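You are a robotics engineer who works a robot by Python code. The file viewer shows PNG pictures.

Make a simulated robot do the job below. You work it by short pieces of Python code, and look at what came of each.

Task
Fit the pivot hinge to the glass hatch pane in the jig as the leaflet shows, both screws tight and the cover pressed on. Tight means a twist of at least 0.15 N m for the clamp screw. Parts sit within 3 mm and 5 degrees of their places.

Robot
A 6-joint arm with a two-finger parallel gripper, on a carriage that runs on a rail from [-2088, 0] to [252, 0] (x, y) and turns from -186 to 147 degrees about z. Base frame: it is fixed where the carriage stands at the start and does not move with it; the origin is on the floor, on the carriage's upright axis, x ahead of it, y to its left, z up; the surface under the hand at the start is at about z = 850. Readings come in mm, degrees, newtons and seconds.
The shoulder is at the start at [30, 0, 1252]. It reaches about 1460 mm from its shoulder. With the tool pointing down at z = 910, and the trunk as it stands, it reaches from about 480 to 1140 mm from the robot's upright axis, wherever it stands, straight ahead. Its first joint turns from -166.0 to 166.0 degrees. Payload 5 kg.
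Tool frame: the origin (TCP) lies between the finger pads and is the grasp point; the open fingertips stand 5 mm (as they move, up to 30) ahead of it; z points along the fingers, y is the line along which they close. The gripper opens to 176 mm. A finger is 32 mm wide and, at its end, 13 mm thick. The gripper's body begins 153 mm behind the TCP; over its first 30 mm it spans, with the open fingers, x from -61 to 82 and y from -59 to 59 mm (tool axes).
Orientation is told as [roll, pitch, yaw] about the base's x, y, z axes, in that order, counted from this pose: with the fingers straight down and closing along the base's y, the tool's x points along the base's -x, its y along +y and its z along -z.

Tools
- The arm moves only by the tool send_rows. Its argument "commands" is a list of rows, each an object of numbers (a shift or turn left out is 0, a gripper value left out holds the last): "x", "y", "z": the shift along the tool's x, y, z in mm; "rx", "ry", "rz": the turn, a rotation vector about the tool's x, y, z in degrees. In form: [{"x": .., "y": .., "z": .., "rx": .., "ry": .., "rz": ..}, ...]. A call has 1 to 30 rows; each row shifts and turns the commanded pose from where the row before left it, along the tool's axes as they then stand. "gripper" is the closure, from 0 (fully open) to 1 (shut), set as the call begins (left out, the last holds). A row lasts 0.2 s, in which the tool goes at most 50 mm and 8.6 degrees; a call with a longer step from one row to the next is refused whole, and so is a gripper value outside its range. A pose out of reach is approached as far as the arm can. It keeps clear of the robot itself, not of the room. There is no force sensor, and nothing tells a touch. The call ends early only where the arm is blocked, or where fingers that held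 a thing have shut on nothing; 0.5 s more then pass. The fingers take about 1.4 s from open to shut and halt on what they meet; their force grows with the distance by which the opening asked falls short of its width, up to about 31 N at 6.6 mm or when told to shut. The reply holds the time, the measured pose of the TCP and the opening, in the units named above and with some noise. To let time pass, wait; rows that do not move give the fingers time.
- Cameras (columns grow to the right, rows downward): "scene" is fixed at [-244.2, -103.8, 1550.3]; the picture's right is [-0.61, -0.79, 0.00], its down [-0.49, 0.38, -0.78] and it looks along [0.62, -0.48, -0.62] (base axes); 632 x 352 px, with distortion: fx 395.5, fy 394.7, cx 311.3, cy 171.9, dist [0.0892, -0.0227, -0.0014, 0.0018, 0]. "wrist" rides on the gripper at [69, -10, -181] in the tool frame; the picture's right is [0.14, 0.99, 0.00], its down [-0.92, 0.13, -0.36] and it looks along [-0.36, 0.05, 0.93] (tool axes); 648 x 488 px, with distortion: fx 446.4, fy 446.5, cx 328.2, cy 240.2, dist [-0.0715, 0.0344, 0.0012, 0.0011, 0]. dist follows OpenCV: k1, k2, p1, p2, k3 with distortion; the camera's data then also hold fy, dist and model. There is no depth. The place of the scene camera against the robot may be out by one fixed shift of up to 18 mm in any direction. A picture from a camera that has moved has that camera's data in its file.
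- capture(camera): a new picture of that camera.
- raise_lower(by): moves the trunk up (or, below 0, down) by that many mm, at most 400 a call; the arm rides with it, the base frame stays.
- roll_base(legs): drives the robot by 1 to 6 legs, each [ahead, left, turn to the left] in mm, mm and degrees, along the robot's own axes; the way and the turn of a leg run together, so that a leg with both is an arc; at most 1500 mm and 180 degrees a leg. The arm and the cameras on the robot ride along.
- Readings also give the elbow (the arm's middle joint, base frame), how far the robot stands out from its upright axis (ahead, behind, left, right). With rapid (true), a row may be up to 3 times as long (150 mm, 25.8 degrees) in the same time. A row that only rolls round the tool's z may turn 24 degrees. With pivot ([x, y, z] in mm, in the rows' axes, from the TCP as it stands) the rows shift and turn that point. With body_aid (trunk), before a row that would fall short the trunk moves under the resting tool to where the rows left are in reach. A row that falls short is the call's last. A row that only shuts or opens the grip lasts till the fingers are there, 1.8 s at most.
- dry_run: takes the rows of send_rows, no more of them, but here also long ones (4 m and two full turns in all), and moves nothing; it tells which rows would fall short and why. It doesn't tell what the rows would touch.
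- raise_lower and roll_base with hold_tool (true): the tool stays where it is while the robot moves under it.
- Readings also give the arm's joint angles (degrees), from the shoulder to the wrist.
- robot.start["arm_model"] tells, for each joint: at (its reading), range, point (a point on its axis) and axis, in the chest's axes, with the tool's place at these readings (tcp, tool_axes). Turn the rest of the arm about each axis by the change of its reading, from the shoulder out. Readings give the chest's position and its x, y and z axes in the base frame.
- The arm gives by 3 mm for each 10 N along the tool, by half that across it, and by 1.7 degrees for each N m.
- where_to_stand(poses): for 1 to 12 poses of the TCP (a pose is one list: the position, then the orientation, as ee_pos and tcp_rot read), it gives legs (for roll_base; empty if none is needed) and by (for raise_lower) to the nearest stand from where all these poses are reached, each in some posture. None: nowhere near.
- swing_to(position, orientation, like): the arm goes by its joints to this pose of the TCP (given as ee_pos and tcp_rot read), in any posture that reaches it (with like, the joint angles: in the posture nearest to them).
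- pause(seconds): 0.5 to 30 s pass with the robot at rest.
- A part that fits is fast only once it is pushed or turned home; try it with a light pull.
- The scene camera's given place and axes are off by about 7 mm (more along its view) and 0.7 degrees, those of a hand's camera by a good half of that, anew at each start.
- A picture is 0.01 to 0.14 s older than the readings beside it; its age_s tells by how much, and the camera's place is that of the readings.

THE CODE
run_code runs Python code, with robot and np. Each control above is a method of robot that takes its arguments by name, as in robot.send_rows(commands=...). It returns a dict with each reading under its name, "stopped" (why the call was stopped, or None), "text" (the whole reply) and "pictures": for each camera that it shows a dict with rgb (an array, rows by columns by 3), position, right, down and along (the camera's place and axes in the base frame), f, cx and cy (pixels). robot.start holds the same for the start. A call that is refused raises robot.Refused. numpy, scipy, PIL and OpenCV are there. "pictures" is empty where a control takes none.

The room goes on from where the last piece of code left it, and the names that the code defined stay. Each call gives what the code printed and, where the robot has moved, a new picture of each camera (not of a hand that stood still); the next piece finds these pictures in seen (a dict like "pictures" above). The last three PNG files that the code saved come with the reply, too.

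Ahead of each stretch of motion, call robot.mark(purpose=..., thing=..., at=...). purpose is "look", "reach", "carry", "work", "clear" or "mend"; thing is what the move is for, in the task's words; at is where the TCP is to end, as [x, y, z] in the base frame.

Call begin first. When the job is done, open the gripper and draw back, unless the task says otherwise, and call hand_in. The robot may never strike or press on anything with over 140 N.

Request:
begin()

```text
The code runs in /workdir/runs/start0.
clock: 0.0
ee_pos: [22.8, -654.8, 1176.5]
tcp_rot: [0.0, 0.0, 0.0]
grip_width: 175.7
joint angles: [90.7, 24.1, 0.0, 113.8, 0.0, 42.1, -90.7]
elbow: [25.1, -306.2, 1827.8]
trunk travel left (down, up): [-219.0, 131.0]
robot x, y, heading: [-2.2, -2.2, -0.1]
stands out: [482.0, 2318.0, 309.0, 775.0]
chest position: [-0.1, 0.7, 1252.3]
chest axes: [[1.0, 0.0, 0.0], [0.0, 1.0, 0.0], [0.0, 0.0, 1.0]]
at 0 s; pictures: scene, wrist
```

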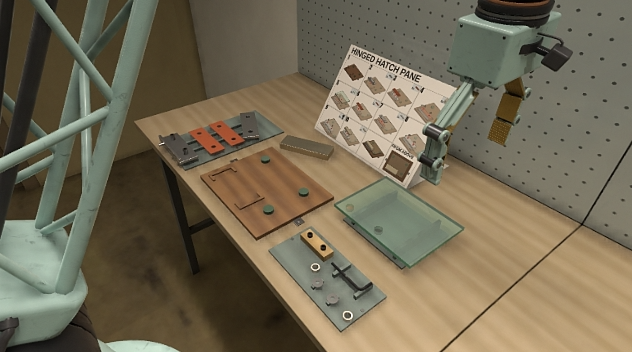

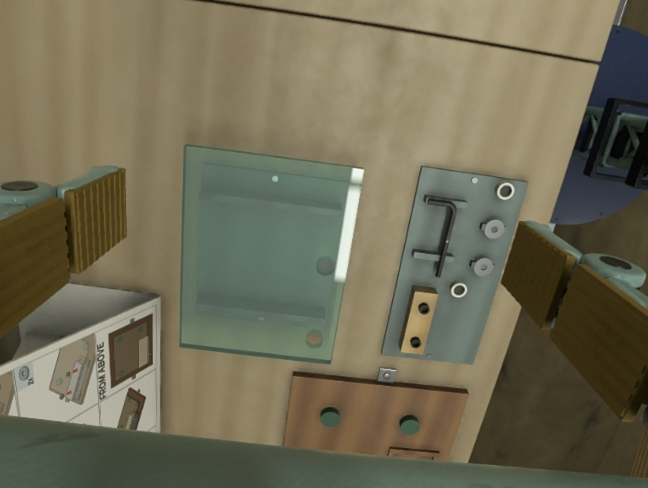

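```python
import cv2, os
from PIL import Image
print(robot.start.keys())
print(robot.start['text'])
print(robot.start['arm_model'])
for k,p in robot.start['pictures'].items():
    print(k,{a:b for a,b in p.items() if a!='rgb'})
s=robot.start['pictures']['scene']['rgb']
def crop(img,x0,y0,x1,y1,sc,name):
    c=cv2.resize(img[y0:y1,x0:x1],None,fx=sc,fy=sc,interpolation=cv2.INTER_CUBIC)
    Image.fromarray(c).save(name)
crop(s,300,35,470,200,7,'a.png')
crop(s,140,95,350,250,6,'b.png')
crop(s,250,165,480,345,6,'c.png')
print(os.listdir('.'))
```

```text
dict_keys(['stopped', 'text', 'clock', 'ee_pos', 'tcp_rot', 'grip_width', 'joint angles', 'elbow', 'trunk travel left (down, up)', 'robot x, y, heading', 'stands out', 'chest position', 'chest axes', 'pictures', 'arm_model'])
clock: 0.0
ee_pos: [22.8, -654.8, 1176.5]
tcp_rot: [0.0, 0.0, 0.0]
grip_width: 175.7
joint angles: [90.7, 24.1, 0.0, 113.8, 0.0, 42.1, -90.7]
elbow: [25.1, -306.2, 1827.8]
trunk travel left (down, up): [-219.0, 131.0]
robot x, y, heading: [-2.2, -2.2, -0.1]
stands out: [482.0, 2318.0, 309.0, 775.0]
chest position: [-0.1, 0.7, 1252.3]
chest axes: [[1.0, 0.0, 0.0], [0.0, 1.0, 0.0], [0.0, 0.0, 1.0]]
{'at': [90.69, 24.08, 0.0, 113.85, -0.01, 42.07, -90.69], 'range': [[-164.0, 164.0], [-84.0, 118.0], [0.0, 0.0], [2.0, 147.0], [-164.0, 164.0], [-115.0, 115.0], [-172.0, 172.0]], 'point': [[30.0, 0.0, -178.0], [30.0, 0.0, 0.0], [29.0, -79.5, 177.9], [26.3, -306.1, 574.7], [24.7, -440.4, 493.1], [22.1, -654.7, 255.6], [22.1, -654.7, 185.6]], 'axis': [[0.0, 0.0, -1.0], [0.9999, -0.0121, 0.0], [0.0, 0.0, 0.0], [0.9999, -0.0121, 0.0], [-0.0081, -0.67, -0.7424], [0.9999, -0.012, -0.0001], [-0.0001, 0.0, -1.0]], 'slides': [False, False, False, False, False, False, False], 'tcp': [22.1, -654.7, -77.4], 'tool_axes': [[-1.0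, -0.0001, 0.0001], [-0.0001, 1.0, 0.0], [-0.0001, 0.0, -1.0]]}
scene {'position': array([-244.2, -103.8, 1550.3]), 'right': array([-0.6146, -0.7888,  0.    ]), 'down': array([-0.4887,  0.3808, -0.7849]), 'along': array([ 0.6192, -0.4824, -0.6196]), 'f': 395.5, 'cx': 311.3, 'cy': 171.9, 'fy': 394.7, 'dist': array([ 0.0892, -0.0227, -0.0014,  0.0018,  0.    ]), 'model': 'radial', 'age_s': 0.041}
wrist {'position': array([ -47.2, -664.5, 1355.6]), 'right': array([-1.386e-01,  9.904e-01, -4.000e-04]), 'down': array([0.9234, 0.1294, 0.3614]), 'along': array([ 0.358 ,  0.0497, -0.9324]), 'f': 446.4, 'cx': 328.2, 'cy': 240.2, 'fy': 446.5, 'dist': array([-0.0715,  0.0344,  0.0012,  0.0011,  0.    ]), 'model': 'radial', 'age_s': 0.056}
['now.json', '.link', '.new', 'a.png', '.mark', 'c.png', '.shown', 'printed.txt', 'pics', 'b.png']
at 0 s; pictures: a.png, b.png, c.png
```

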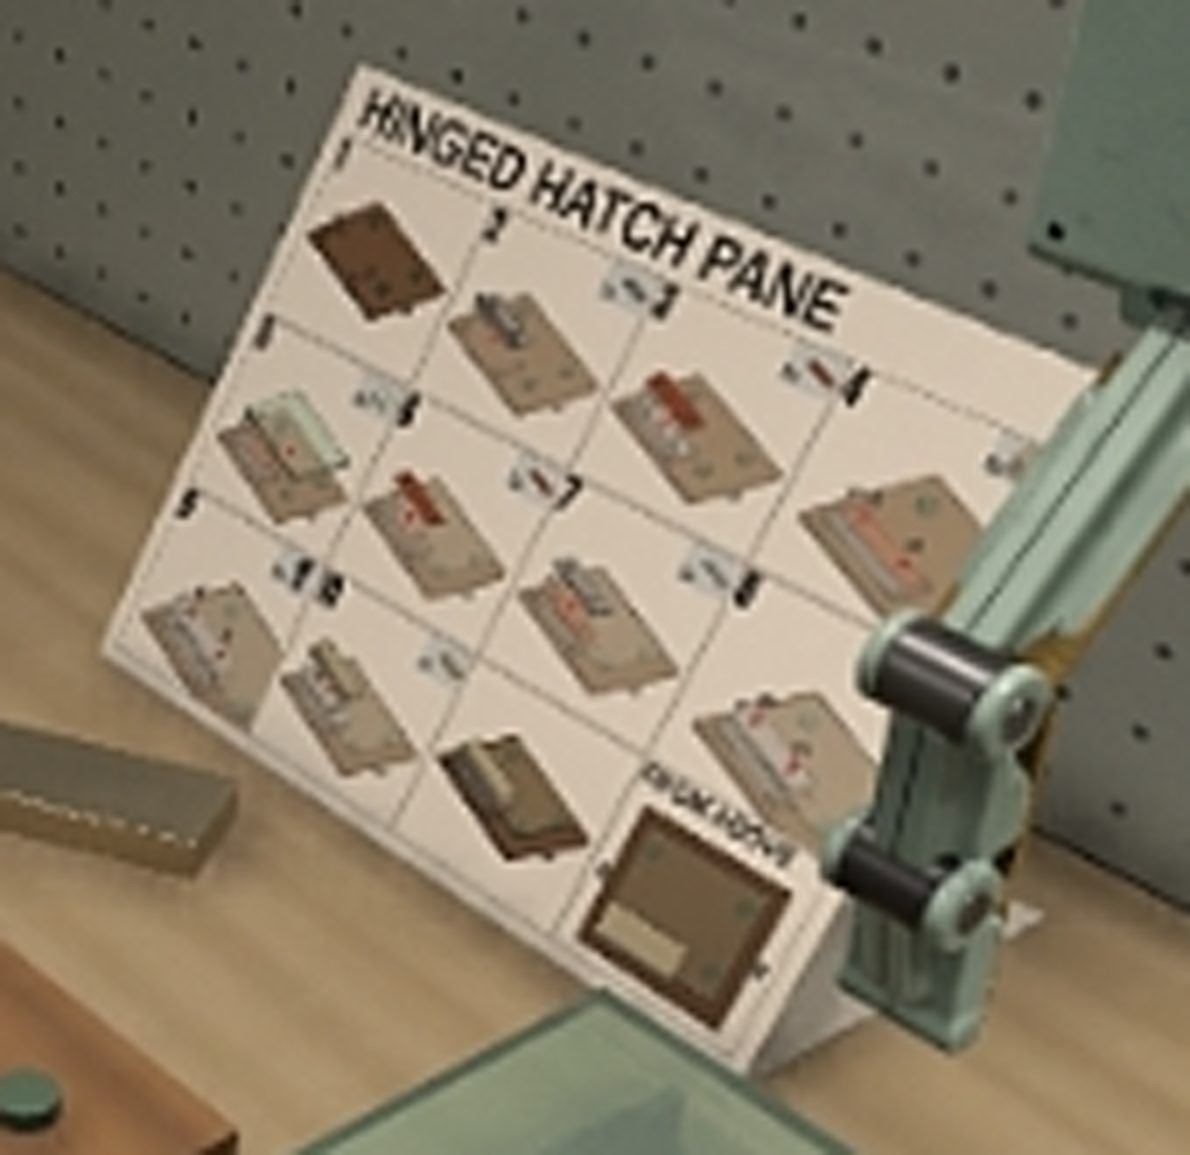

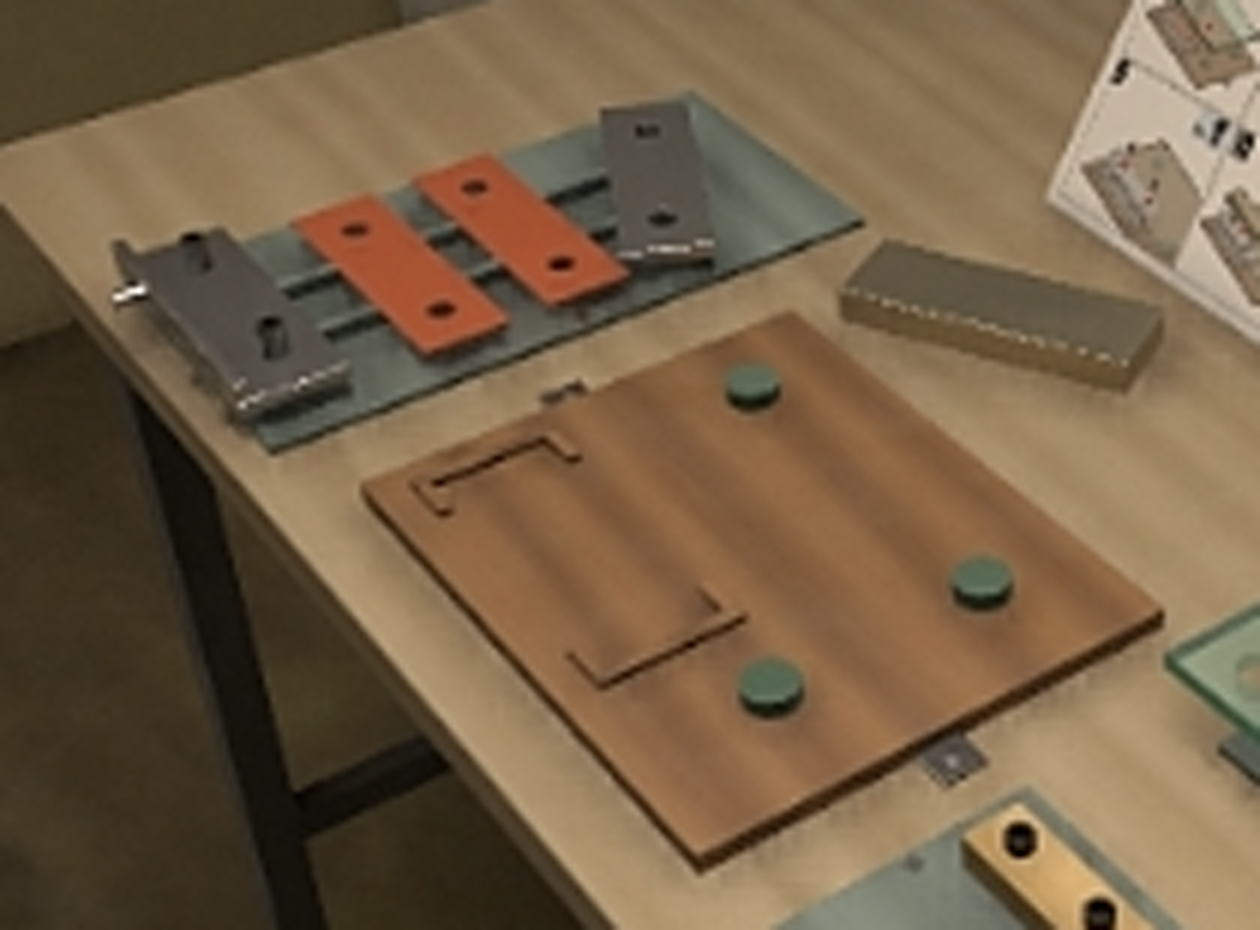

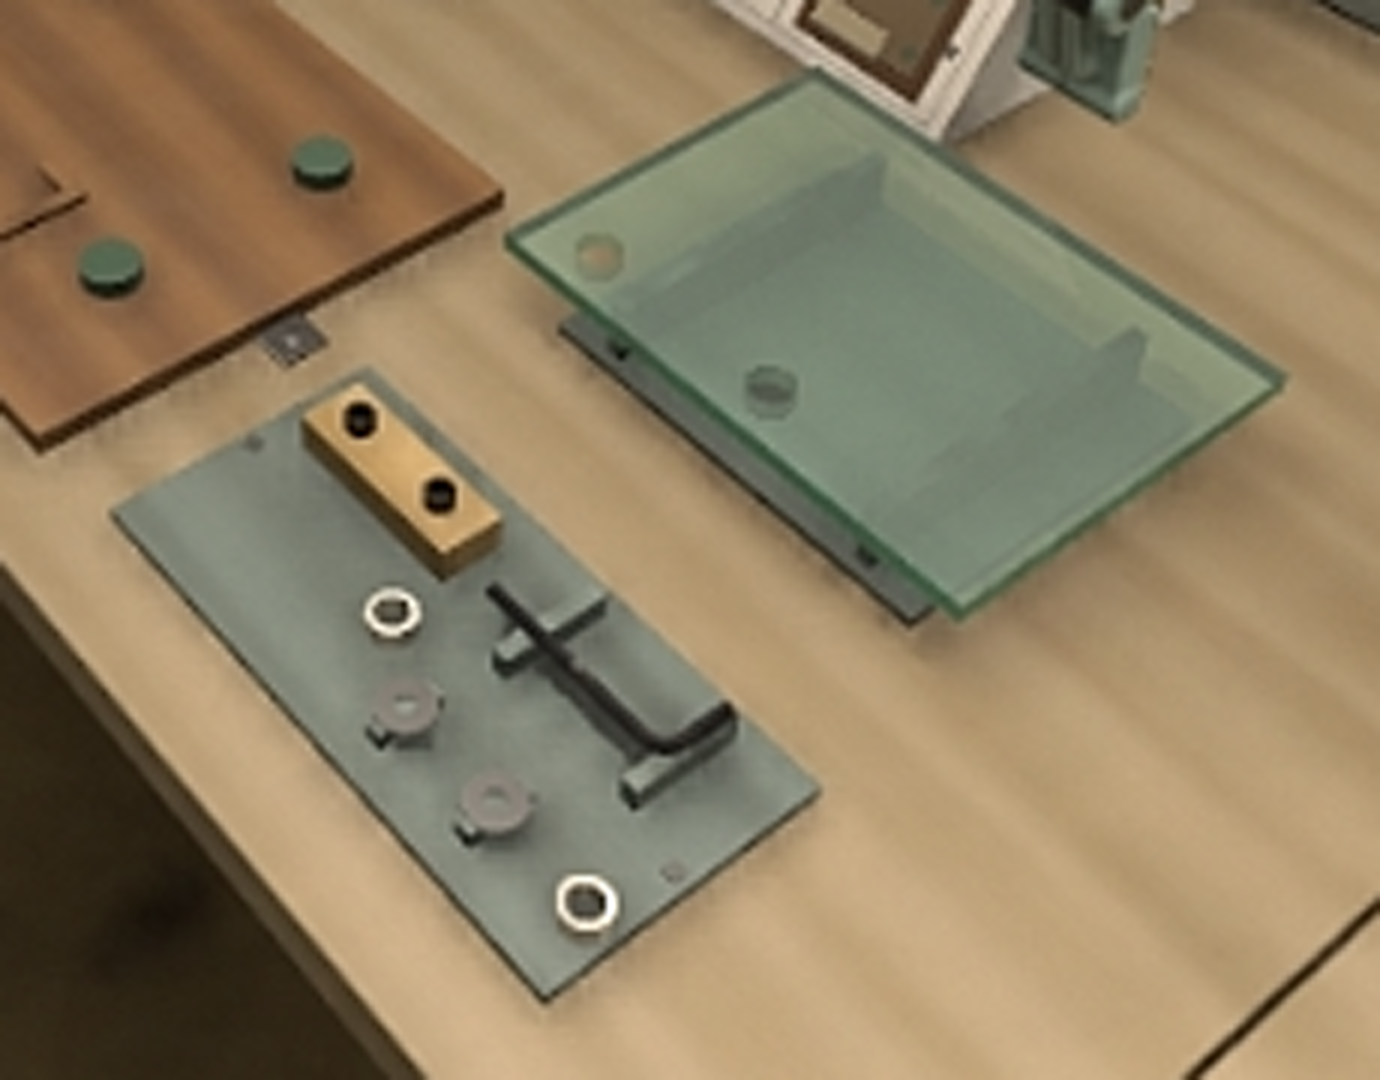

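```python
from scipy.spatial.transform import Rotation as Rot
import time
np.set_printoptions(precision=2,suppress=True,linewidth=160)
def Kof(p): return np.array([[p['f'],0,p['cx']],[0,p['fy'],p['cy']],[0,0,1.]])
def Rof(p): return np.array([p['right'],p['down'],p['along']]).T
def ray(p,u,v):
    n=cv2.undistortPointsIter(np.array([[[u,v]]],float),Kof(p),np.array(p['dist']),None,None,(3,50,1e-9))[0,0]
    d=Rof(p)@np.array([n[0],n[1],1.]); return d/np.linalg.norm(d)
def onz(p,u,v,z):
    d=ray(p,u,v); o=np.array(p['position']); return o+d*(z-o[2])/d[2]
def proj(p,P):
    P=np.atleast_2d(np.array(P,float)); c=(P-p['position'])@Rof(p)
    uv,_=cv2.projectPoints(c.reshape(-1,1,3),np.zeros(3),np.zeros(3),Kof(p),np.array(p['dist']))
    return uv.reshape(-1,2)
def tri(obs):
    A=np.zeros((3,3));b=np.zeros(3)
    for p,u,v in obs:
        d=ray(p,u,v);M=np.eye(3)-np.outer(d,d);A+=M;b+=M@p['position']
    X=np.linalg.solve(A,b)
    return X,[np.round(proj(p,X)[0]-[u,v],1).tolist() for p,u,v in obs]
def avg(cam,n=6):
    rs=[robot.capture(camera=cam) for i in range(n)]
    ps=[r['pictures'][cam] for r in rs]
    p=dict(ps[0]); p['rgbf']=np.mean([q['rgb'].astype(float) for q in ps],0); p['rgb']=p['rgbf'].round().astype(np.uint8)
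    for k in ['position','right','down','along']: p[k]=np.mean([q[k] for q in ps],0)
    if 'ee_pos' in rs[0]:
        p['ee']=np.mean([r['ee_pos'] for r in rs],0); p['rots']=[r['tcp_rot'] for r in rs]
    p['std']=np.std([q['position'] for q in ps],0)
    return p
t=time.time()
r=robot.capture(camera='wrist');print(r['text'],r.keys())
S0=avg('scene',8);W0=avg('wrist',8);print(time.time()-t,W0['std'],W0['position'],W0.get('ee'))
crop(W0['rgb'],370,155,540,375,6,'a.png')
crop(W0['rgb'],0,270,180,440,6,'b.png')
crop(S0['rgb'],145,100,345,180,8,'c.png')
```

```text
taken dict_keys(['stopped', 'text', 'taken', 'pictures'])
5.576350927352905 [0. 0. 0.] [ -47.2 -664.5 1355.6] None
at 0 s; pictures: a.png, b.png, c.png
```

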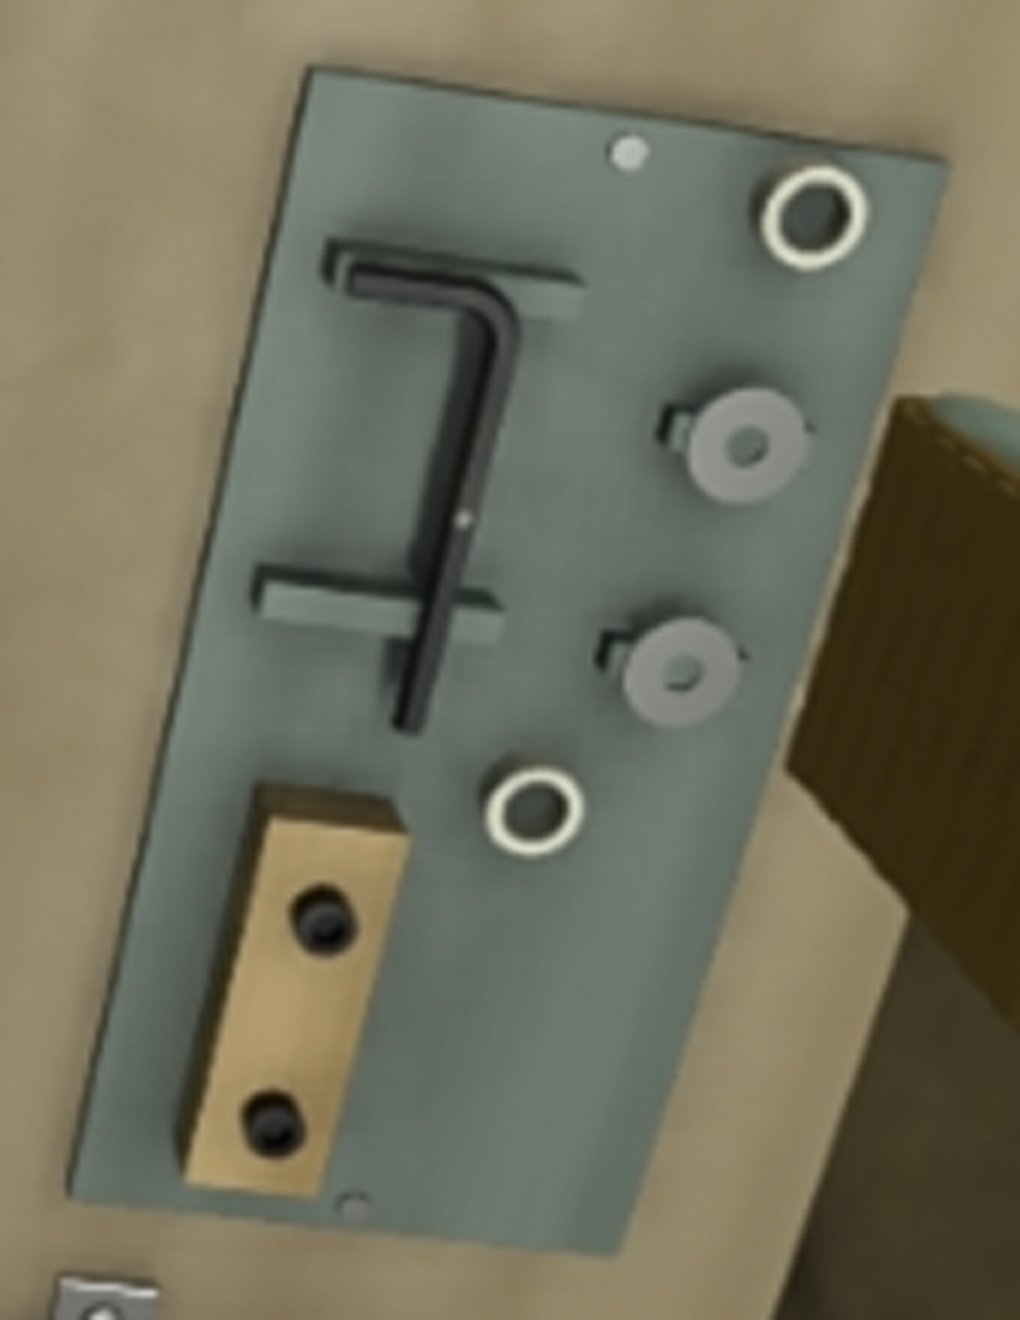

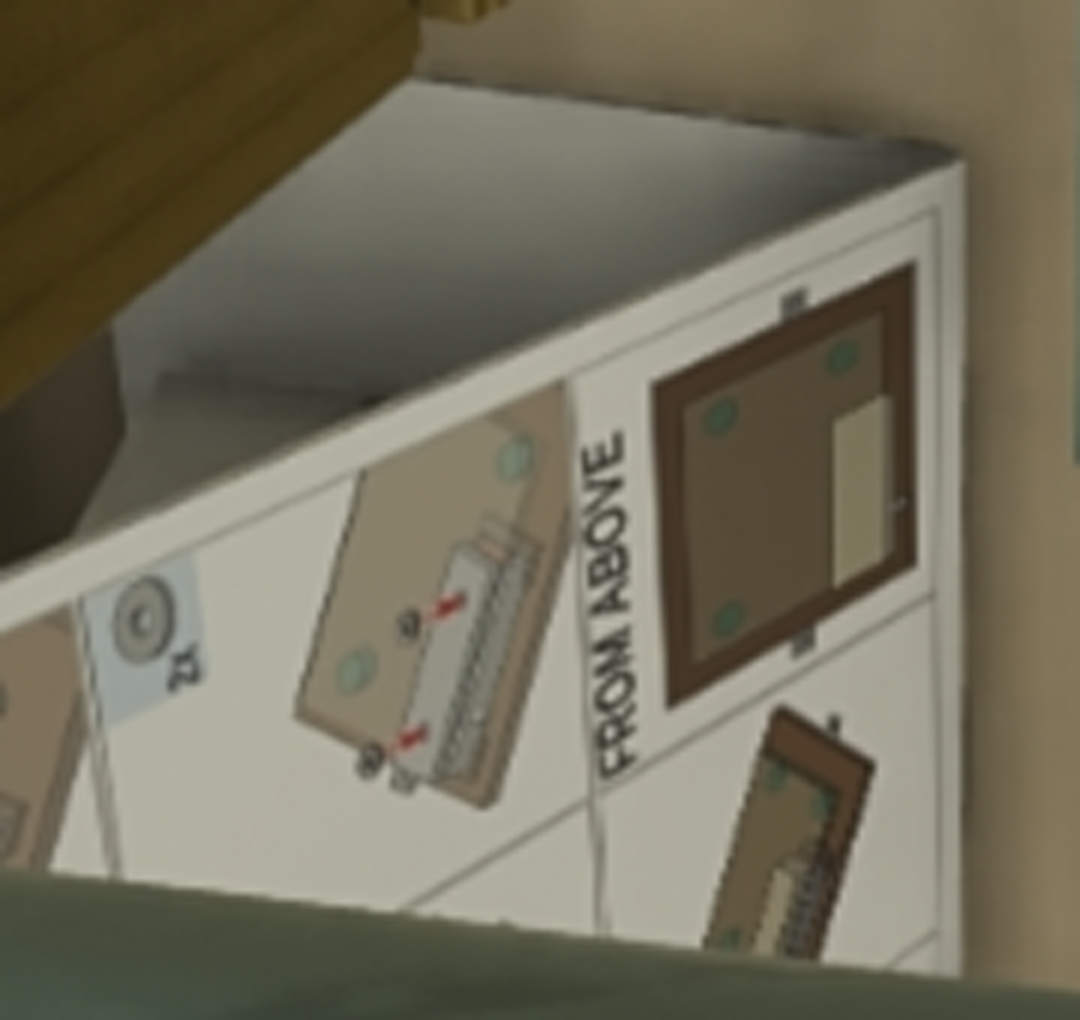

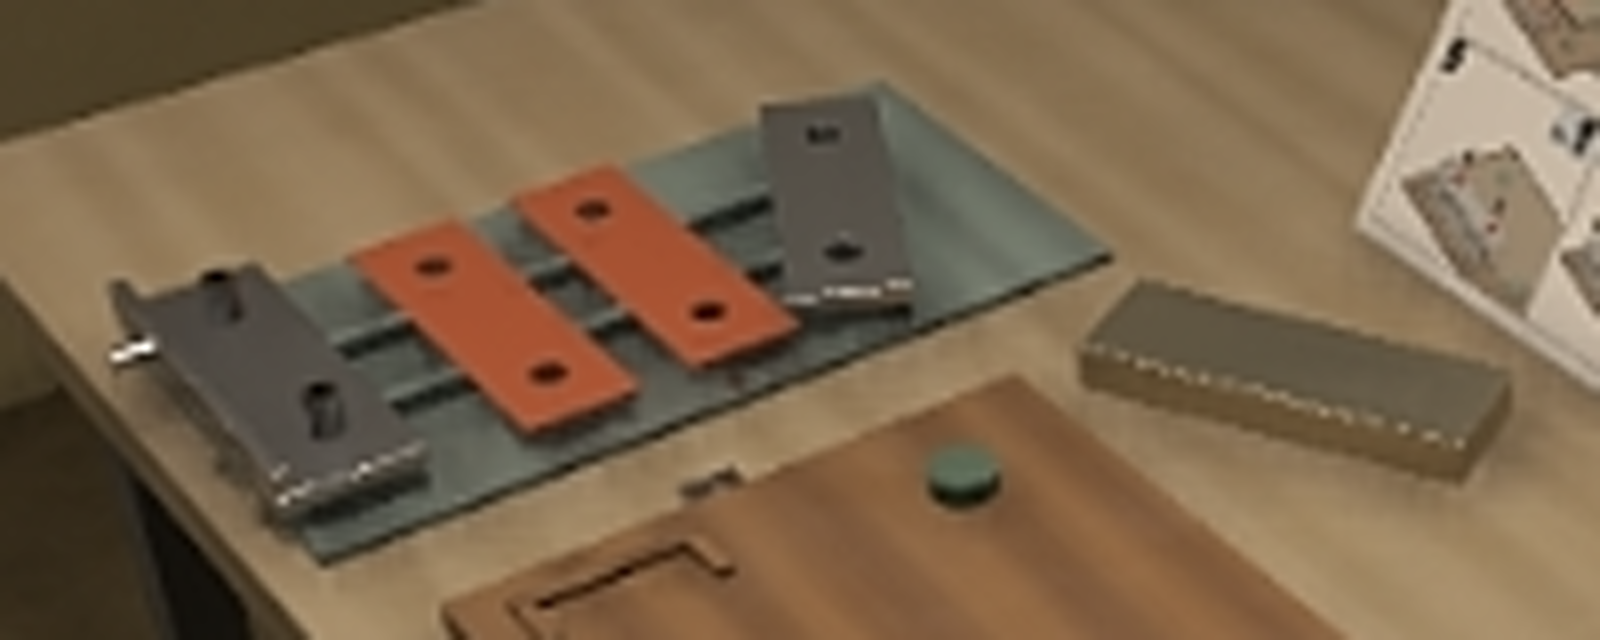

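```python
def cc(x0,y0,sc,u,v): return (x0+(u+.5)/sc-.5,y0+(v+.5)/sc-.5)
sA=lambda u,v:cc(250,165,6,u,v); wA=lambda u,v:cc(370,155,6,u,v)
for n,a,b in [('tray c1',(820,790),(310,68)),('tray c2',(545,997),(948,160)),('tray c3',(110,512),(620,1253)),('tray c4',(366,368),(70,1198)),
 ('bush1',(587,902),(814,216)),('bush2',(391,611),(534,810)),('wash1',(495,802),(747,446)),('wash2',(406,705),(681,671)),('scr1',(440,492),(326,924)),('scr2',(360,416),(275,1128)),('key tip',(492,588),(407,730)),('key short',(731,708),(348,280)),('blk',(444,553),(408,833))]:
    print(n,*tri([(S0,*sA(*a)),(W0,*wA(*b))]))
for n,a,b in [('hole1',(598,256),(314,339)),('hole2',(770,389),(325,265)),('g1',(960,605),(364,168)),('g2',(1285,375),(185,145)),('g3',(815,68),(180,347)),('g4',(505,235),(331,363)),('pad',(322,158),(330,418)),('pad',(111,262),(409,426)),('tab',(293,342),(387,375))]:
    print(n,*tri([(S0,*sA(*a)),(W0,*b)]))
sB=lambda u,v:cc(140,95,6,u,v)
for n,a,z in [('jig',(362,483),862),('jig',(792,311),862),('jig',(1163,610),862),('jig',(700,858),862),('nest',(412,485),866),('nest',(550,428),866),('nest',(745,615),866),('nest',(603,682),866),('boss1',(195,240),885),('boss2',(273,327),885),('g1',(355,229),870),('g1',(441,309),870),('g2',(474,187),870),('g2',(561,262),870),('pl',(647,130),872),('pl',(662,218),872),('cov',(842,290),868),('cov',(885,240),868),('cov',(1163,310),868),('cov',(1128,362),868)]:
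    print(n,onz(S0,*sB(*a),z))
sL=lambda u,v:cc(300,35,7,u,v)
print(onz(S0,*sL(102,655),850),onz(S0,*sL(745,1075),850),onz(W0,160,296,850))
def ortho(p,x0,x1,y0,y1,z,sc,name=None,grid=10):
    # picture: right = +x, up = +y
    xs=np.arange(x0,x1,1/sc);ys=np.arange(y1,y0,-1/sc)
    X,Y=np.meshgrid(xs,ys);P=np.stack([X,Y,np.full_like(X,z)],-1).reshape(-1,3)
    uv=projf(p,P).reshape(X.shape+(2,)).astype(np.float32)
    im=cv2.remap(p['rgb'],uv[...,0],uv[...,1],cv2.INTER_CUBIC)
    if grid:
        ov=im.copy()
        for x in range(int(np.ceil(x0/grid)*grid),int(x1),grid):
            u=int(round((x-x0)*sc));cv2.line(ov,(u,0),(u,im.shape[0]),(255,255,0),1)
        for y in range(int(np.ceil(y0/grid)*grid),int(y1),grid):
            v=int(round((y1-y)*sc));cv2.line(ov,(0,v),(im.shape[1],v),(255,255,0),1)
        im=cv2.addWeighted(im,.8,ov,.2,0)
        for x in range(int(np.ceil(x0/grid)*grid),int(x1),grid): cv2.putText(im,str(x),(int((x-x0)*sc)+2,12),0,.4,(255,255,255),1)
        for y in range(int(np.ceil(y0/grid)*grid),int(y1),grid): cv2.putText(im,str(y),(0,int((y1-y)*sc)-2),0,.4,(255,255,255),1)
    if name: Image.fromarray(im).save(name)
    return im
def projf(p,P):
    c=(np.atleast_2d(np.array(P,float))-p['position'])@Rof(p);x=c[:,0]/c[:,2];y=c[:,1]/c[:,2]
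    k1,k2,p1,p2,k3=p['dist'];r2=x*x+y*y;f=1+k1*r2+k2*r2*r2
    return np.stack([(x*f+2*p1*x*y+p2*(r2+2*x*x))*p['f']+p['cx'],(y*f+p1*(r2+2*y*y)+2*p2*x*y)*p['fy']+p['cy']],1)
ortho(S0,0,750,-950,-350,862,2,'a.png',50)
```

```text
tray c1 [  50.02 -536.45  819.67] [[1.2, 0.9], [0.3, 2.6]]
tray c2 [  47.78 -405.05  828.1 ] [[1.1, 1.0], [0.2, 2.4]]
tray c3 [ 311.71 -404.63  826.2 ] [[-0.7, -1.1], [-0.1, -2.3]]
tray c4 [ 318.05 -536.7   818.38] [[-0.9, -1.3], [0.0, -2.8]]
bush1 [  60.73 -433.76  837.68] [[0.9, 0.8], [0.2, 1.9]]
bush2 [ 197.62 -457.32  834.37] [[-0.1, -0.1], [-0.0, -0.3]]
wash1 [ 109.38 -434.22  836.92] [[0.4, 0.4], [0.1, 0.9]]
wash2 [ 160.11 -434.75  836.66] [[-0.0, -0.0], [0.0, 0.0]]
scr1 [ 223.62 -501.05  847.31] [[-0.4, -0.5], [-0.0, -1.1]]
scr2 [ 275.11 -501.2   847.23] [[-0.6, -0.9], [-0.0, -2.0]]
key tip [ 180.06 -491.27  839.27] [[-0.2, -0.2], [-0.0, -0.5]]
key short [  86.32 -524.73  838.15] [[0.5, 0.5], [0.1, 1.2]]
blk [ 202.69 -486.34  841.71] [[-0.3, -0.4], [-0.0, -0.8]]
hole1 [ 285.17 -637.17  849.66] [[-0.9, -1.2], [0.1, -2.8]]
hole2 [ 179.95 -636.92  851.1 ] [[0.1, 0.1], [-0.0, 0.2]]
g1 [  55.58 -609.03  858.97] [[1.6, 1.2], [0.4, 3.6]]
g2 [  61.44 -815.86  840.61] [[2.0, 1.0], [1.1, 4.3]]
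g3 [ 331.36 -818.57  836.44] [[-1.2, -1.7], [0.5, -4.3]]
g4 [ 315.09 -610.05  855.98] [[-0.9, -1.3], [0.1, -3.1]]
pad [ 427.34 -595.07  833.65] [[-1.0, -2.0], [0.4, -4.4]]
pad [ 422.55 -477.04  839.25] [[-1.0, -1.9], [0.2, -3.9]]
tab [ 351.1  -521.85  818.49] [[-1.1, -1.7], [0.1, -3.7]]
jig [ 621.59 -387.85  862.  ]
jig [ 617.55 -621.31  862.  ]
jig [ 327.39 -622.08  862.  ]
jig [ 328.05 -388.07  862.  ]
nest [ 601.3  -403.43  866.  ]
nest [ 600.94 -474.09  866.  ]
nest [ 432.16 -475.1   866.  ]
nest [ 433.14 -406.2   866.  ]
boss1 [ 826.46 -399.67  885.  ]
boss2 [ 730.36 -398.2   885.  ]
g1 [ 810.69 -476.11  870.  ]
g1 [ 716.44 -477.28  870.  ]
g2 [ 810.71 -544.94  870.  ]
g2 [ 717.67 -545.73  870.  ]
pl [ 803.4  -648.23  872.  ]
pl [ 719.56 -607.36  872.  ]
cov [ 610.18 -647.4   868.  ]
cov [ 635.04 -691.79  868.  ]
cov [ 495.62 -765.12  868.  ]
cov [ 471.96 -722.48  868.  ]
[ 635.11 -800.78  850.  ] [ 242.45 -807.    850.  ] [ 253.52 -842.15  850.  ]
at 0 s; pictures: a.png
```

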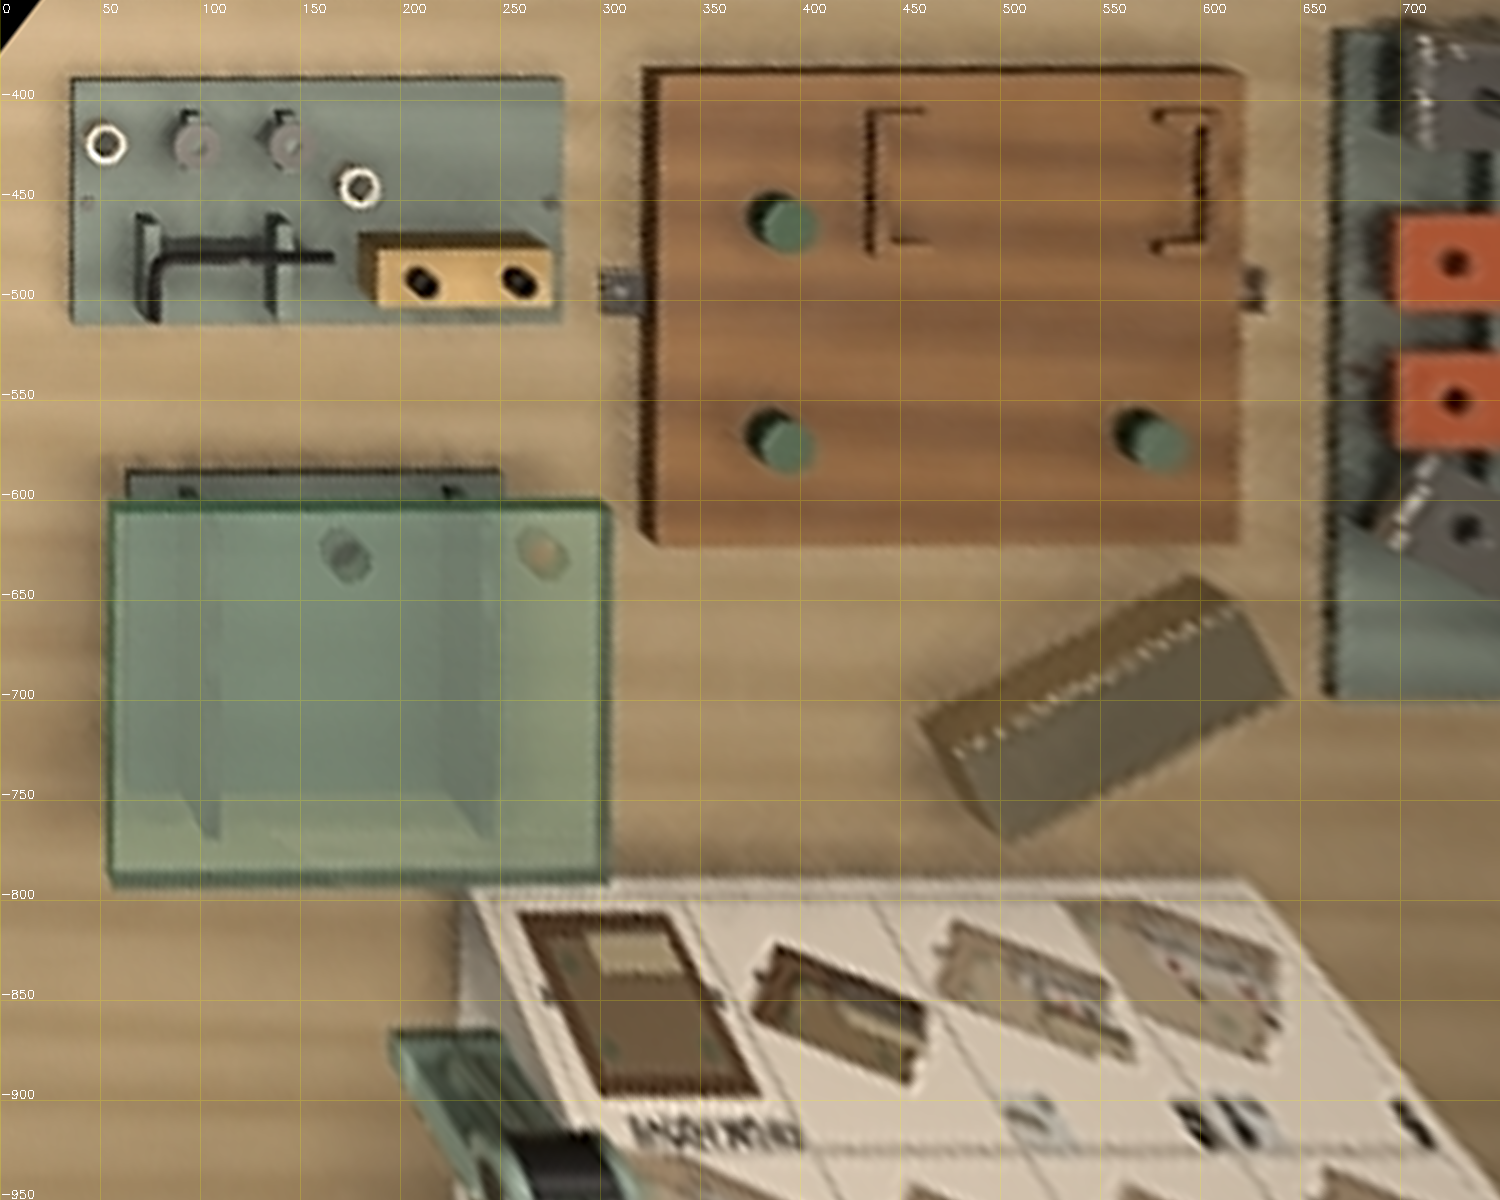

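```python
R0=np.diag([-1.,1,-1])
def Rz(a): return Rot.from_euler('z',a,degrees=True).as_matrix()
def Ry(a): return Rot.from_euler('y',a,degrees=True).as_matrix()
def Rx(a): return Rot.from_euler('x',a,degrees=True).as_matrix()
def ori(yaw,tilt=0,side=0):
    # tilt>0: fingers lean toward -tool x (the way the camera looks)
    return Rz(yaw)@R0@Ry(-tilt)@Rx(side)
def rpy(R): return Rot.from_matrix(R@R0.T).as_euler('xyz',degrees=True)
def fromrpy(a): return Rot.from_euler('xyz',a,degrees=True).as_matrix()@R0
def orth(R):
    u,s,v=np.linalg.svd(R);return u@v
Rt0=orth(np.array(robot.start['arm_model']['tool_axes']).T)
RTC=Rt0.T@orth(Rof(W0)); TTC=Rt0.T@(W0['position']-np.array([22.1,-654.7,1174.8]))
print(RTC,TTC)
def toolpose(p):
    R=orth(Rof(p))@RTC.T; return np.array(p['position'])-R@TTC,R
CMD=[np.array([22.1,-654.7,1174.8]),Rt0.copy()]
def mkrows(poses,start=None):
    p,R=start or CMD; rows=[]
    for q,Q in poses:
        d=R.T@(q-p); w=Rot.from_matrix(R.T@Q).as_rotvec(degrees=True)
        rows.append(dict(x=float(d[0]),y=float(d[1]),z=float(d[2]),rx=float(w[0]),ry=float(w[1]),rz=float(w[2]))); p,R=q,Q
    return rows
def path(wps,v=42,w=7.5,blend=25,start=None,ease=True):
    # smooth path through waypoints [(pos,R)], corners rounded, eased at both ends
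    p,R=start or CMD; P=[p];Q=[R]
    for q,S in wps:
        q=np.array(q,float); S=R if S is None else S
        rv=Rot.from_matrix(S@R.T).as_rotvec()
        n=max(1,int(np.ceil(max(np.linalg.norm(q-p),np.degrees(np.linalg.norm(rv))*v/w))))
        for i in range(1,n+1):
            P.append(p+(q-p)*i/n);Q.append(Rot.from_rotvec(rv*i/n).as_matrix()@R)
        p,R=q,S
    P=np.array(P);N=len(P);qq=Rot.from_matrix(np.array(Q)).as_quat()
    for i in range(1,N):
        if qq[i]@qq[i-1]<0: qq[i]*=-1
    P2=P.copy();q2=qq.copy()
    if len(wps)>1 and blend:
        for i in range(N):
            k=min(blend,i,N-1-i);P2[i]=P[i-k:i+k+1].mean(0);q2[i]=qq[i-k:i+k+1].mean(0)
    L=N-1;n=1
    while True:
        wt=np.array([min(1,(i+1)/2.5,(n-i)/3.2) if ease else 1 for i in range(n)])
        if L*wt.max()/wt.sum()<=v: break
        n+=1
    s=np.cumsum(wt)/wt.sum()*L;out=[]
    for x in s:
        i=min(int(x),N-2);f=x-i
        out.append((P2[i]*(1-f)+P2[i+1]*f,Rot.from_quat(q2[i]*(1-f)+q2[i+1]*f).as_matrix()))
    return out
LOG=[]
def gval(width): return float(np.clip(1-width/176.,0,1))
def send(poses,grip=None,quiet=False,**kw):
    global CMD,LAST
    for k in range(0,len(poses),30):
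        ch=poses[k:k+30];rows=mkrows(ch)
        a=dict(commands=rows,**kw)
        if grip is not None: a['gripper']=grip
        r=robot.send_rows(**a);CMD=[ch[-1][0].copy(),ch[-1][1].copy()];LAST=r
        if r['stopped']: print('STOPPED',r['text']);break
    p=r['pictures'].get('wrist') or robot.capture(camera='wrist')['pictures']['wrist']
    tp,tR=toolpose(p);r['tp']=tp;r['tR']=tR
    r['dp']=tp-CMD[0];r['dw']=Rot.from_matrix(tR@CMD[1].T).as_rotvec(degrees=True)
    LOG.append((CMD[0].copy(),CMD[1].copy(),tp,tR,r['ee_pos'],r['tcp_rot'],r['grip_width'],r['joint angles']))
    if not quiet: print('t',r['clock'],'cmd',CMD[0],rpy(CMD[1]),'| dev',r['dp'],r['dw'],'| ee',r['ee_pos'],r['tcp_rot'],'w',r['grip_width'],'q',r['joint angles'])
    return r
def go(wps,grip=None,v=42,w=7.5,blend=25,**kw): return send(path(wps,v,w,blend),grip,**kw)
def dry(wps):
    ps=[];R=CMD[1]
    for q,S in wps:
        R=R if S is None else S;ps.append((np.array(q,float),R))
    print(robot.dry_run(commands=mkrows(ps))['text'])
dry([([440,-680,1150],ori(-90,32)),([560,-470,1080],ori(-45)),([780,-410,950],ori(0)),([780,-410,870],ori(0)),([770,-640,870],ori(-25)),([520,-450,880],ori(0)),([185,-450,860],ori(0)),([145,-428,860],ori(0)),([100,-428,860],ori(0)),([55,-428,860],ori(0)),([55,-428,930],ori(0))])
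help(robot.send_rows)
```

```text
[[ 0.14 -0.92 -0.36]
 [ 0.99  0.13  0.05]
 [ 0.   -0.36  0.93]] [  69.32   -9.79 -180.79]
would fall short: row 9, 10, 11 (row 9: joint 3 at its end (1 is at the shoulder); short by 12.0 mm and 0.0 degrees; the last pose is in reach with the trunk moved by -100.0 mm; with body_aid the robot looks for a place from which the rows are in reach)
Help on function call in module __main__:

call(**given)
at 0 s; pictures: scene, wrist
```

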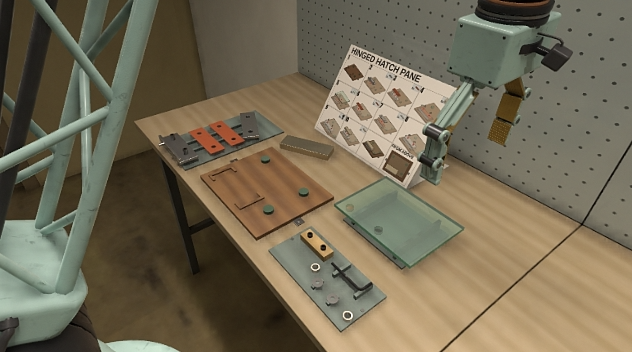

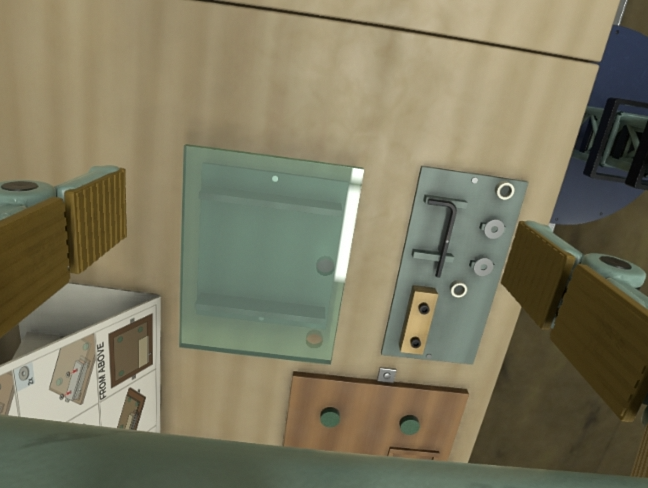

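```python
robot.mark(purpose='look',thing='leaflet',at=[450,-690,1140])
r=go([([250,-620,1150],ori(-60,0))])
W1=avg('wrist',5);S1=avg('scene',4)
r=go([([450,-690,1140],ori(-90,32))])
W2=avg('wrist',8);S2=avg('scene',4)
crop(W1['rgb'],0,0,648,488,2,'a.png')
crop(np.ascontiguousarray(W2['rgb'][::-1,::-1]),0,0,648,488,2.5,'b.png')
```

```text
t 2.5 cmd [ 250. -620. 1150.] [  0.   0. -60.] | dev [-0.98  0.11 -1.14] [ 0.19  0.23 -0.21] | ee [248.9, -620.4, 1148.5] [-0.2, 0.3, -60.2] w 175.7 q [70.4, 26.0, 0.0, 114.5, -0.4, 39.8, -9.9]
t 4.7 cmd [ 450. -690. 1140.] [  0. -32. -90.] | dev [ 0.16 -0.35 -0.8 ] [ 0.19  0.05 -0.23] | ee [449.7, -690.8, 1139.4] [-0.1, -31.7, -90.1] w 175.7 q [50.7, 30.4, 0.0, 116.0, -68.2, 21.2, 101.8]
at 5 s; pictures: scene, wrist, a.png, b.png
```

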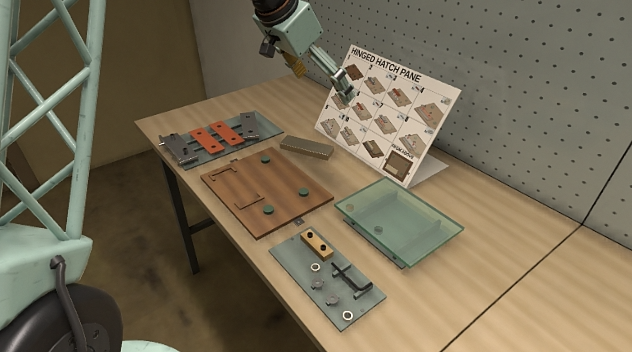

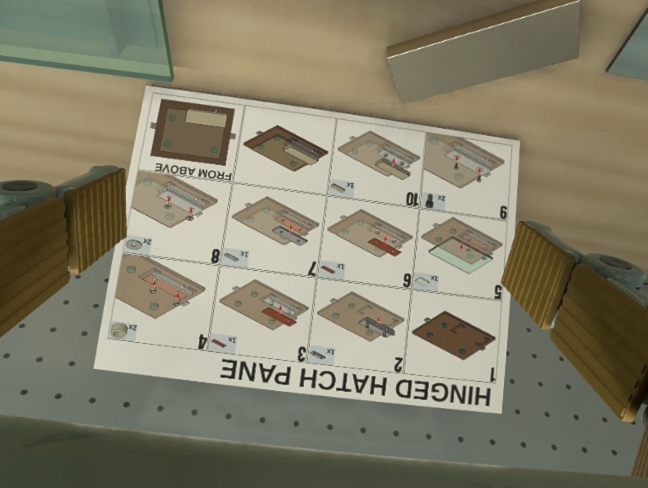

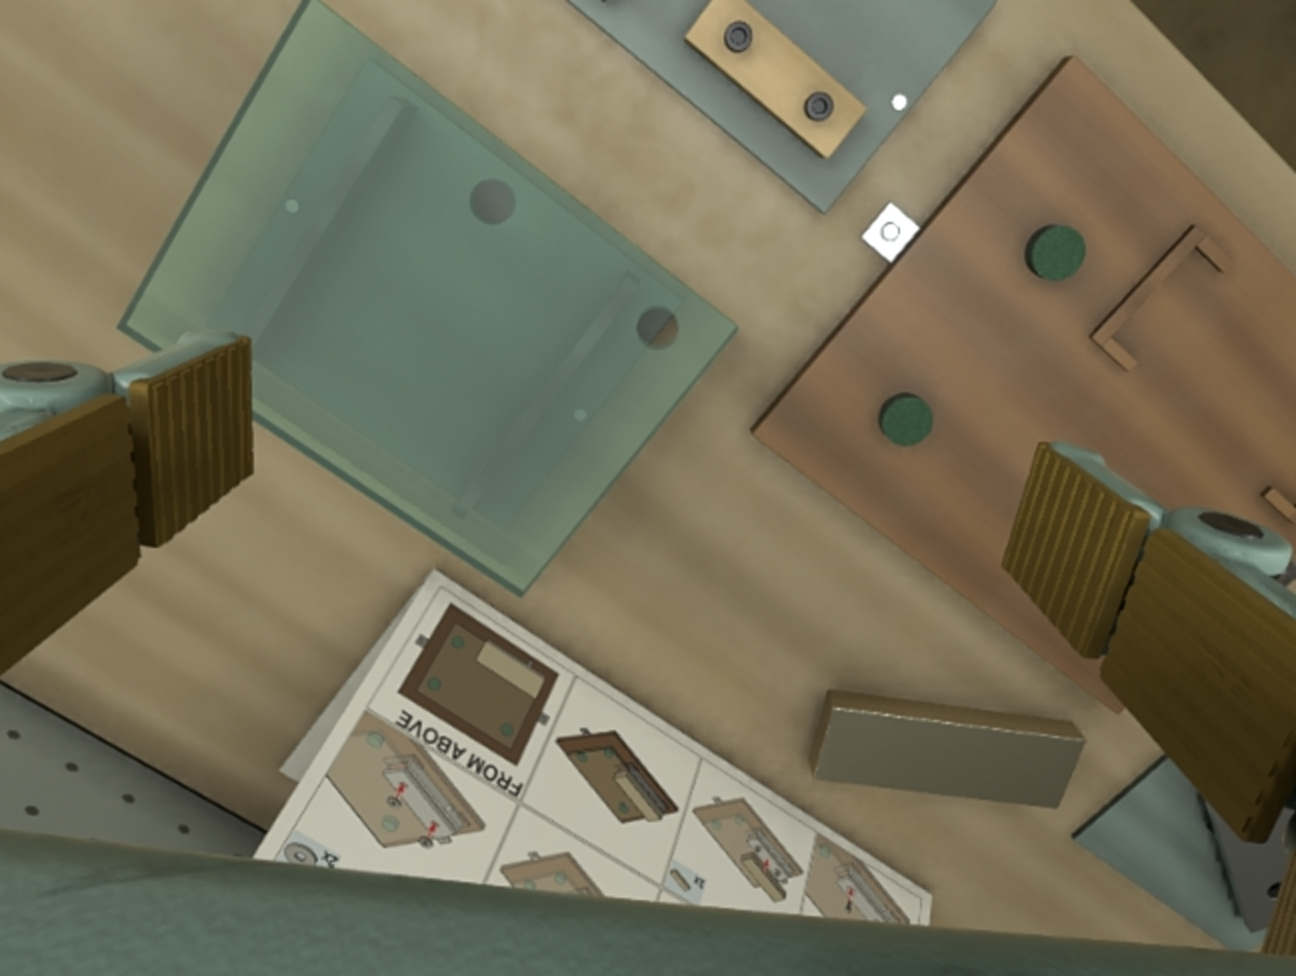

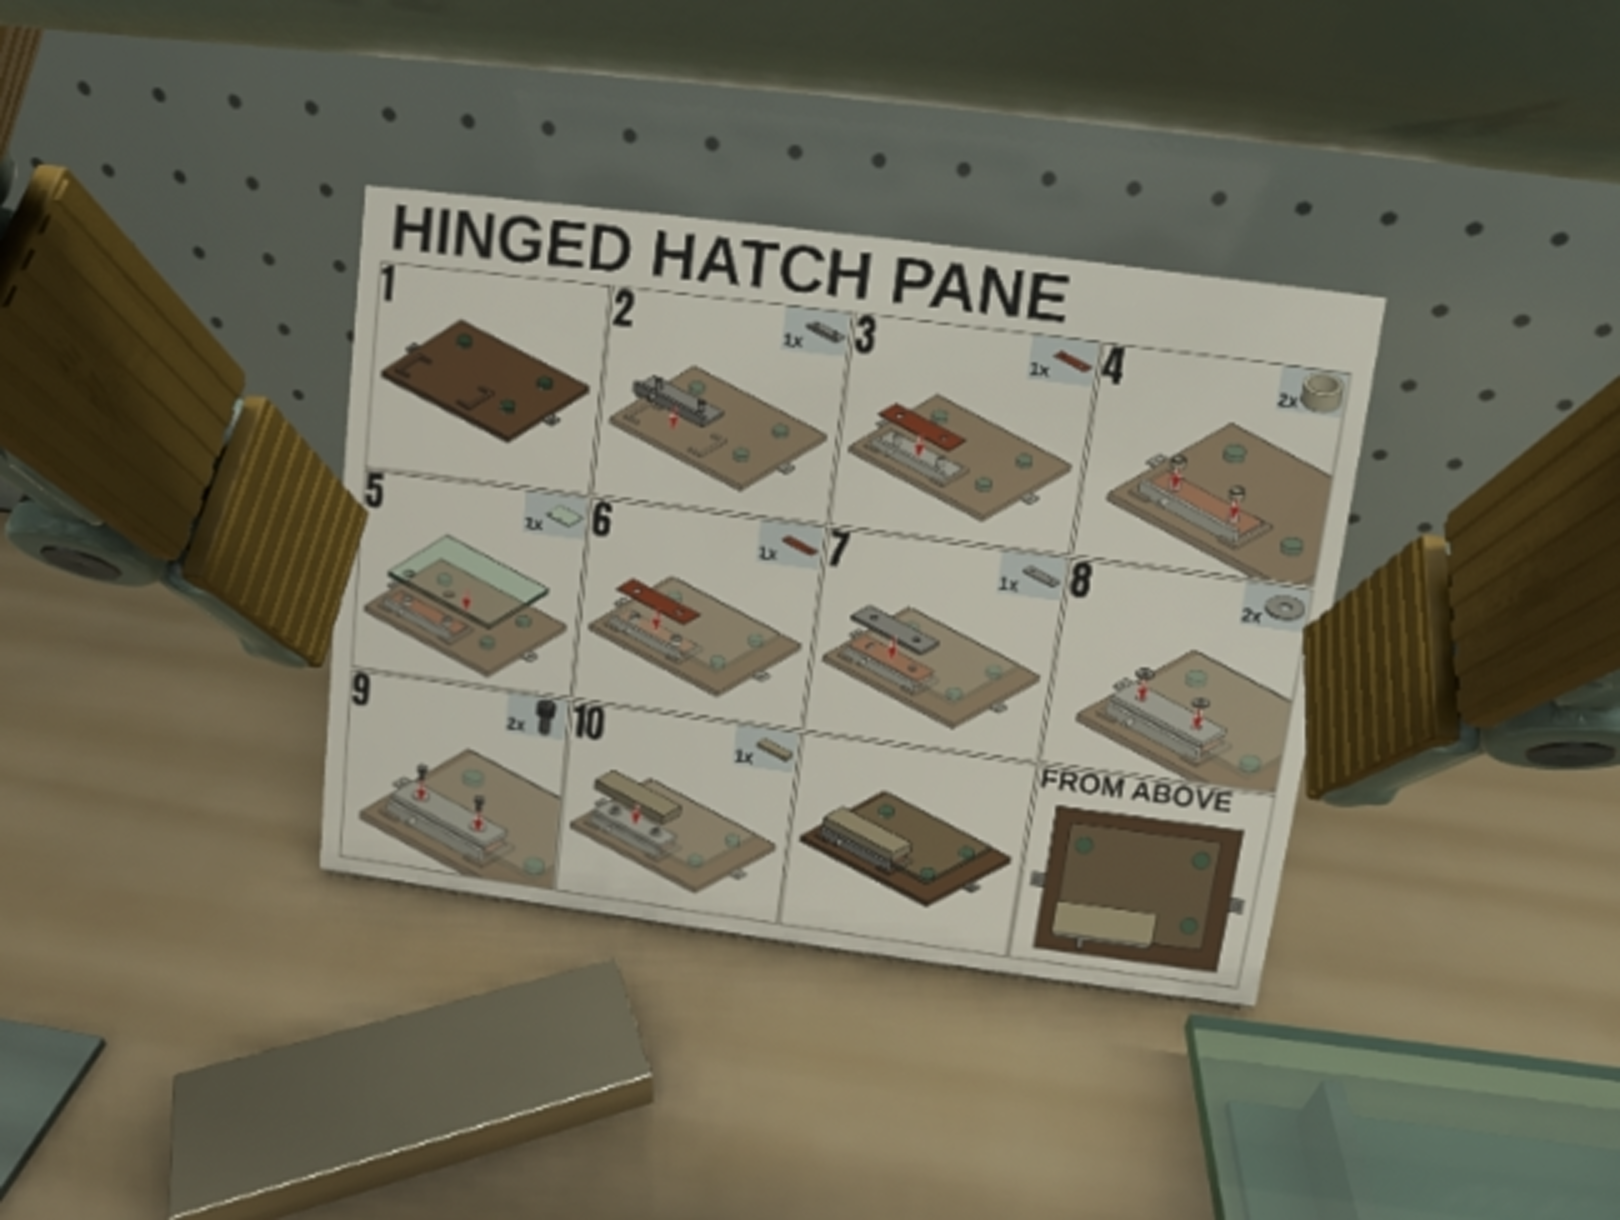

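```python
src=np.float32([[647-(u+.5)/2.5+.5,487-(v+.5)/2.5+.5] for u,v in [(366,186),(1386,297),(1253,1005),(320,868)]])
H=cv2.getPerspectiveTransform(src,np.float32([[0,0],[2800,0],[2800,2100],[0,2100]]))
im=W2['rgbf'].astype(np.float32);im=im+1.0*(im-cv2.GaussianBlur(im,(0,0),1.0))
L=np.clip(cv2.warpPerspective(im,H,(2800,2100),flags=cv2.INTER_LANCZOS4)*1.35,0,255).astype(np.uint8)
Image.fromarray(L[200:1450,0:1450]).save('a.png');Image.fromarray(L[200:1450,1380:]).save('b.png');Image.fromarray(np.vstack([L[1400:,0:1400],L[1400:,1400:]])).save('c.png')
print(LAST['text'])
```

```text
clock: 4.7
ee_pos: [449.7, -690.8, 1139.4]
tcp_rot: [-0.1, -31.7, -90.1]
grip_width: 175.7
joint angles: [50.7, 30.4, 0.0, 116.0, -68.2, 21.2, 101.8]
elbow: [261.4, -287.8, 1789.7]
joints allow a turn about the tool's z of: [70.0, -270.0]
trunk travel left (down, up): [-219.0, 131.0]
robot x, y, heading: [-2.2, -2.2, -0.1]
stands out: [571.0, 2318.0, 309.0, 706.0]
chest position: [-0.2, 0.8, 1252.3]
chest axes: [[1.0, -0.0001, 0.0001], [0.0001, 1.0, -0.0001], [-0.0001, 0.0001, 1.0]]
at 5 s; pictures: a.png, b.png, c.png
```

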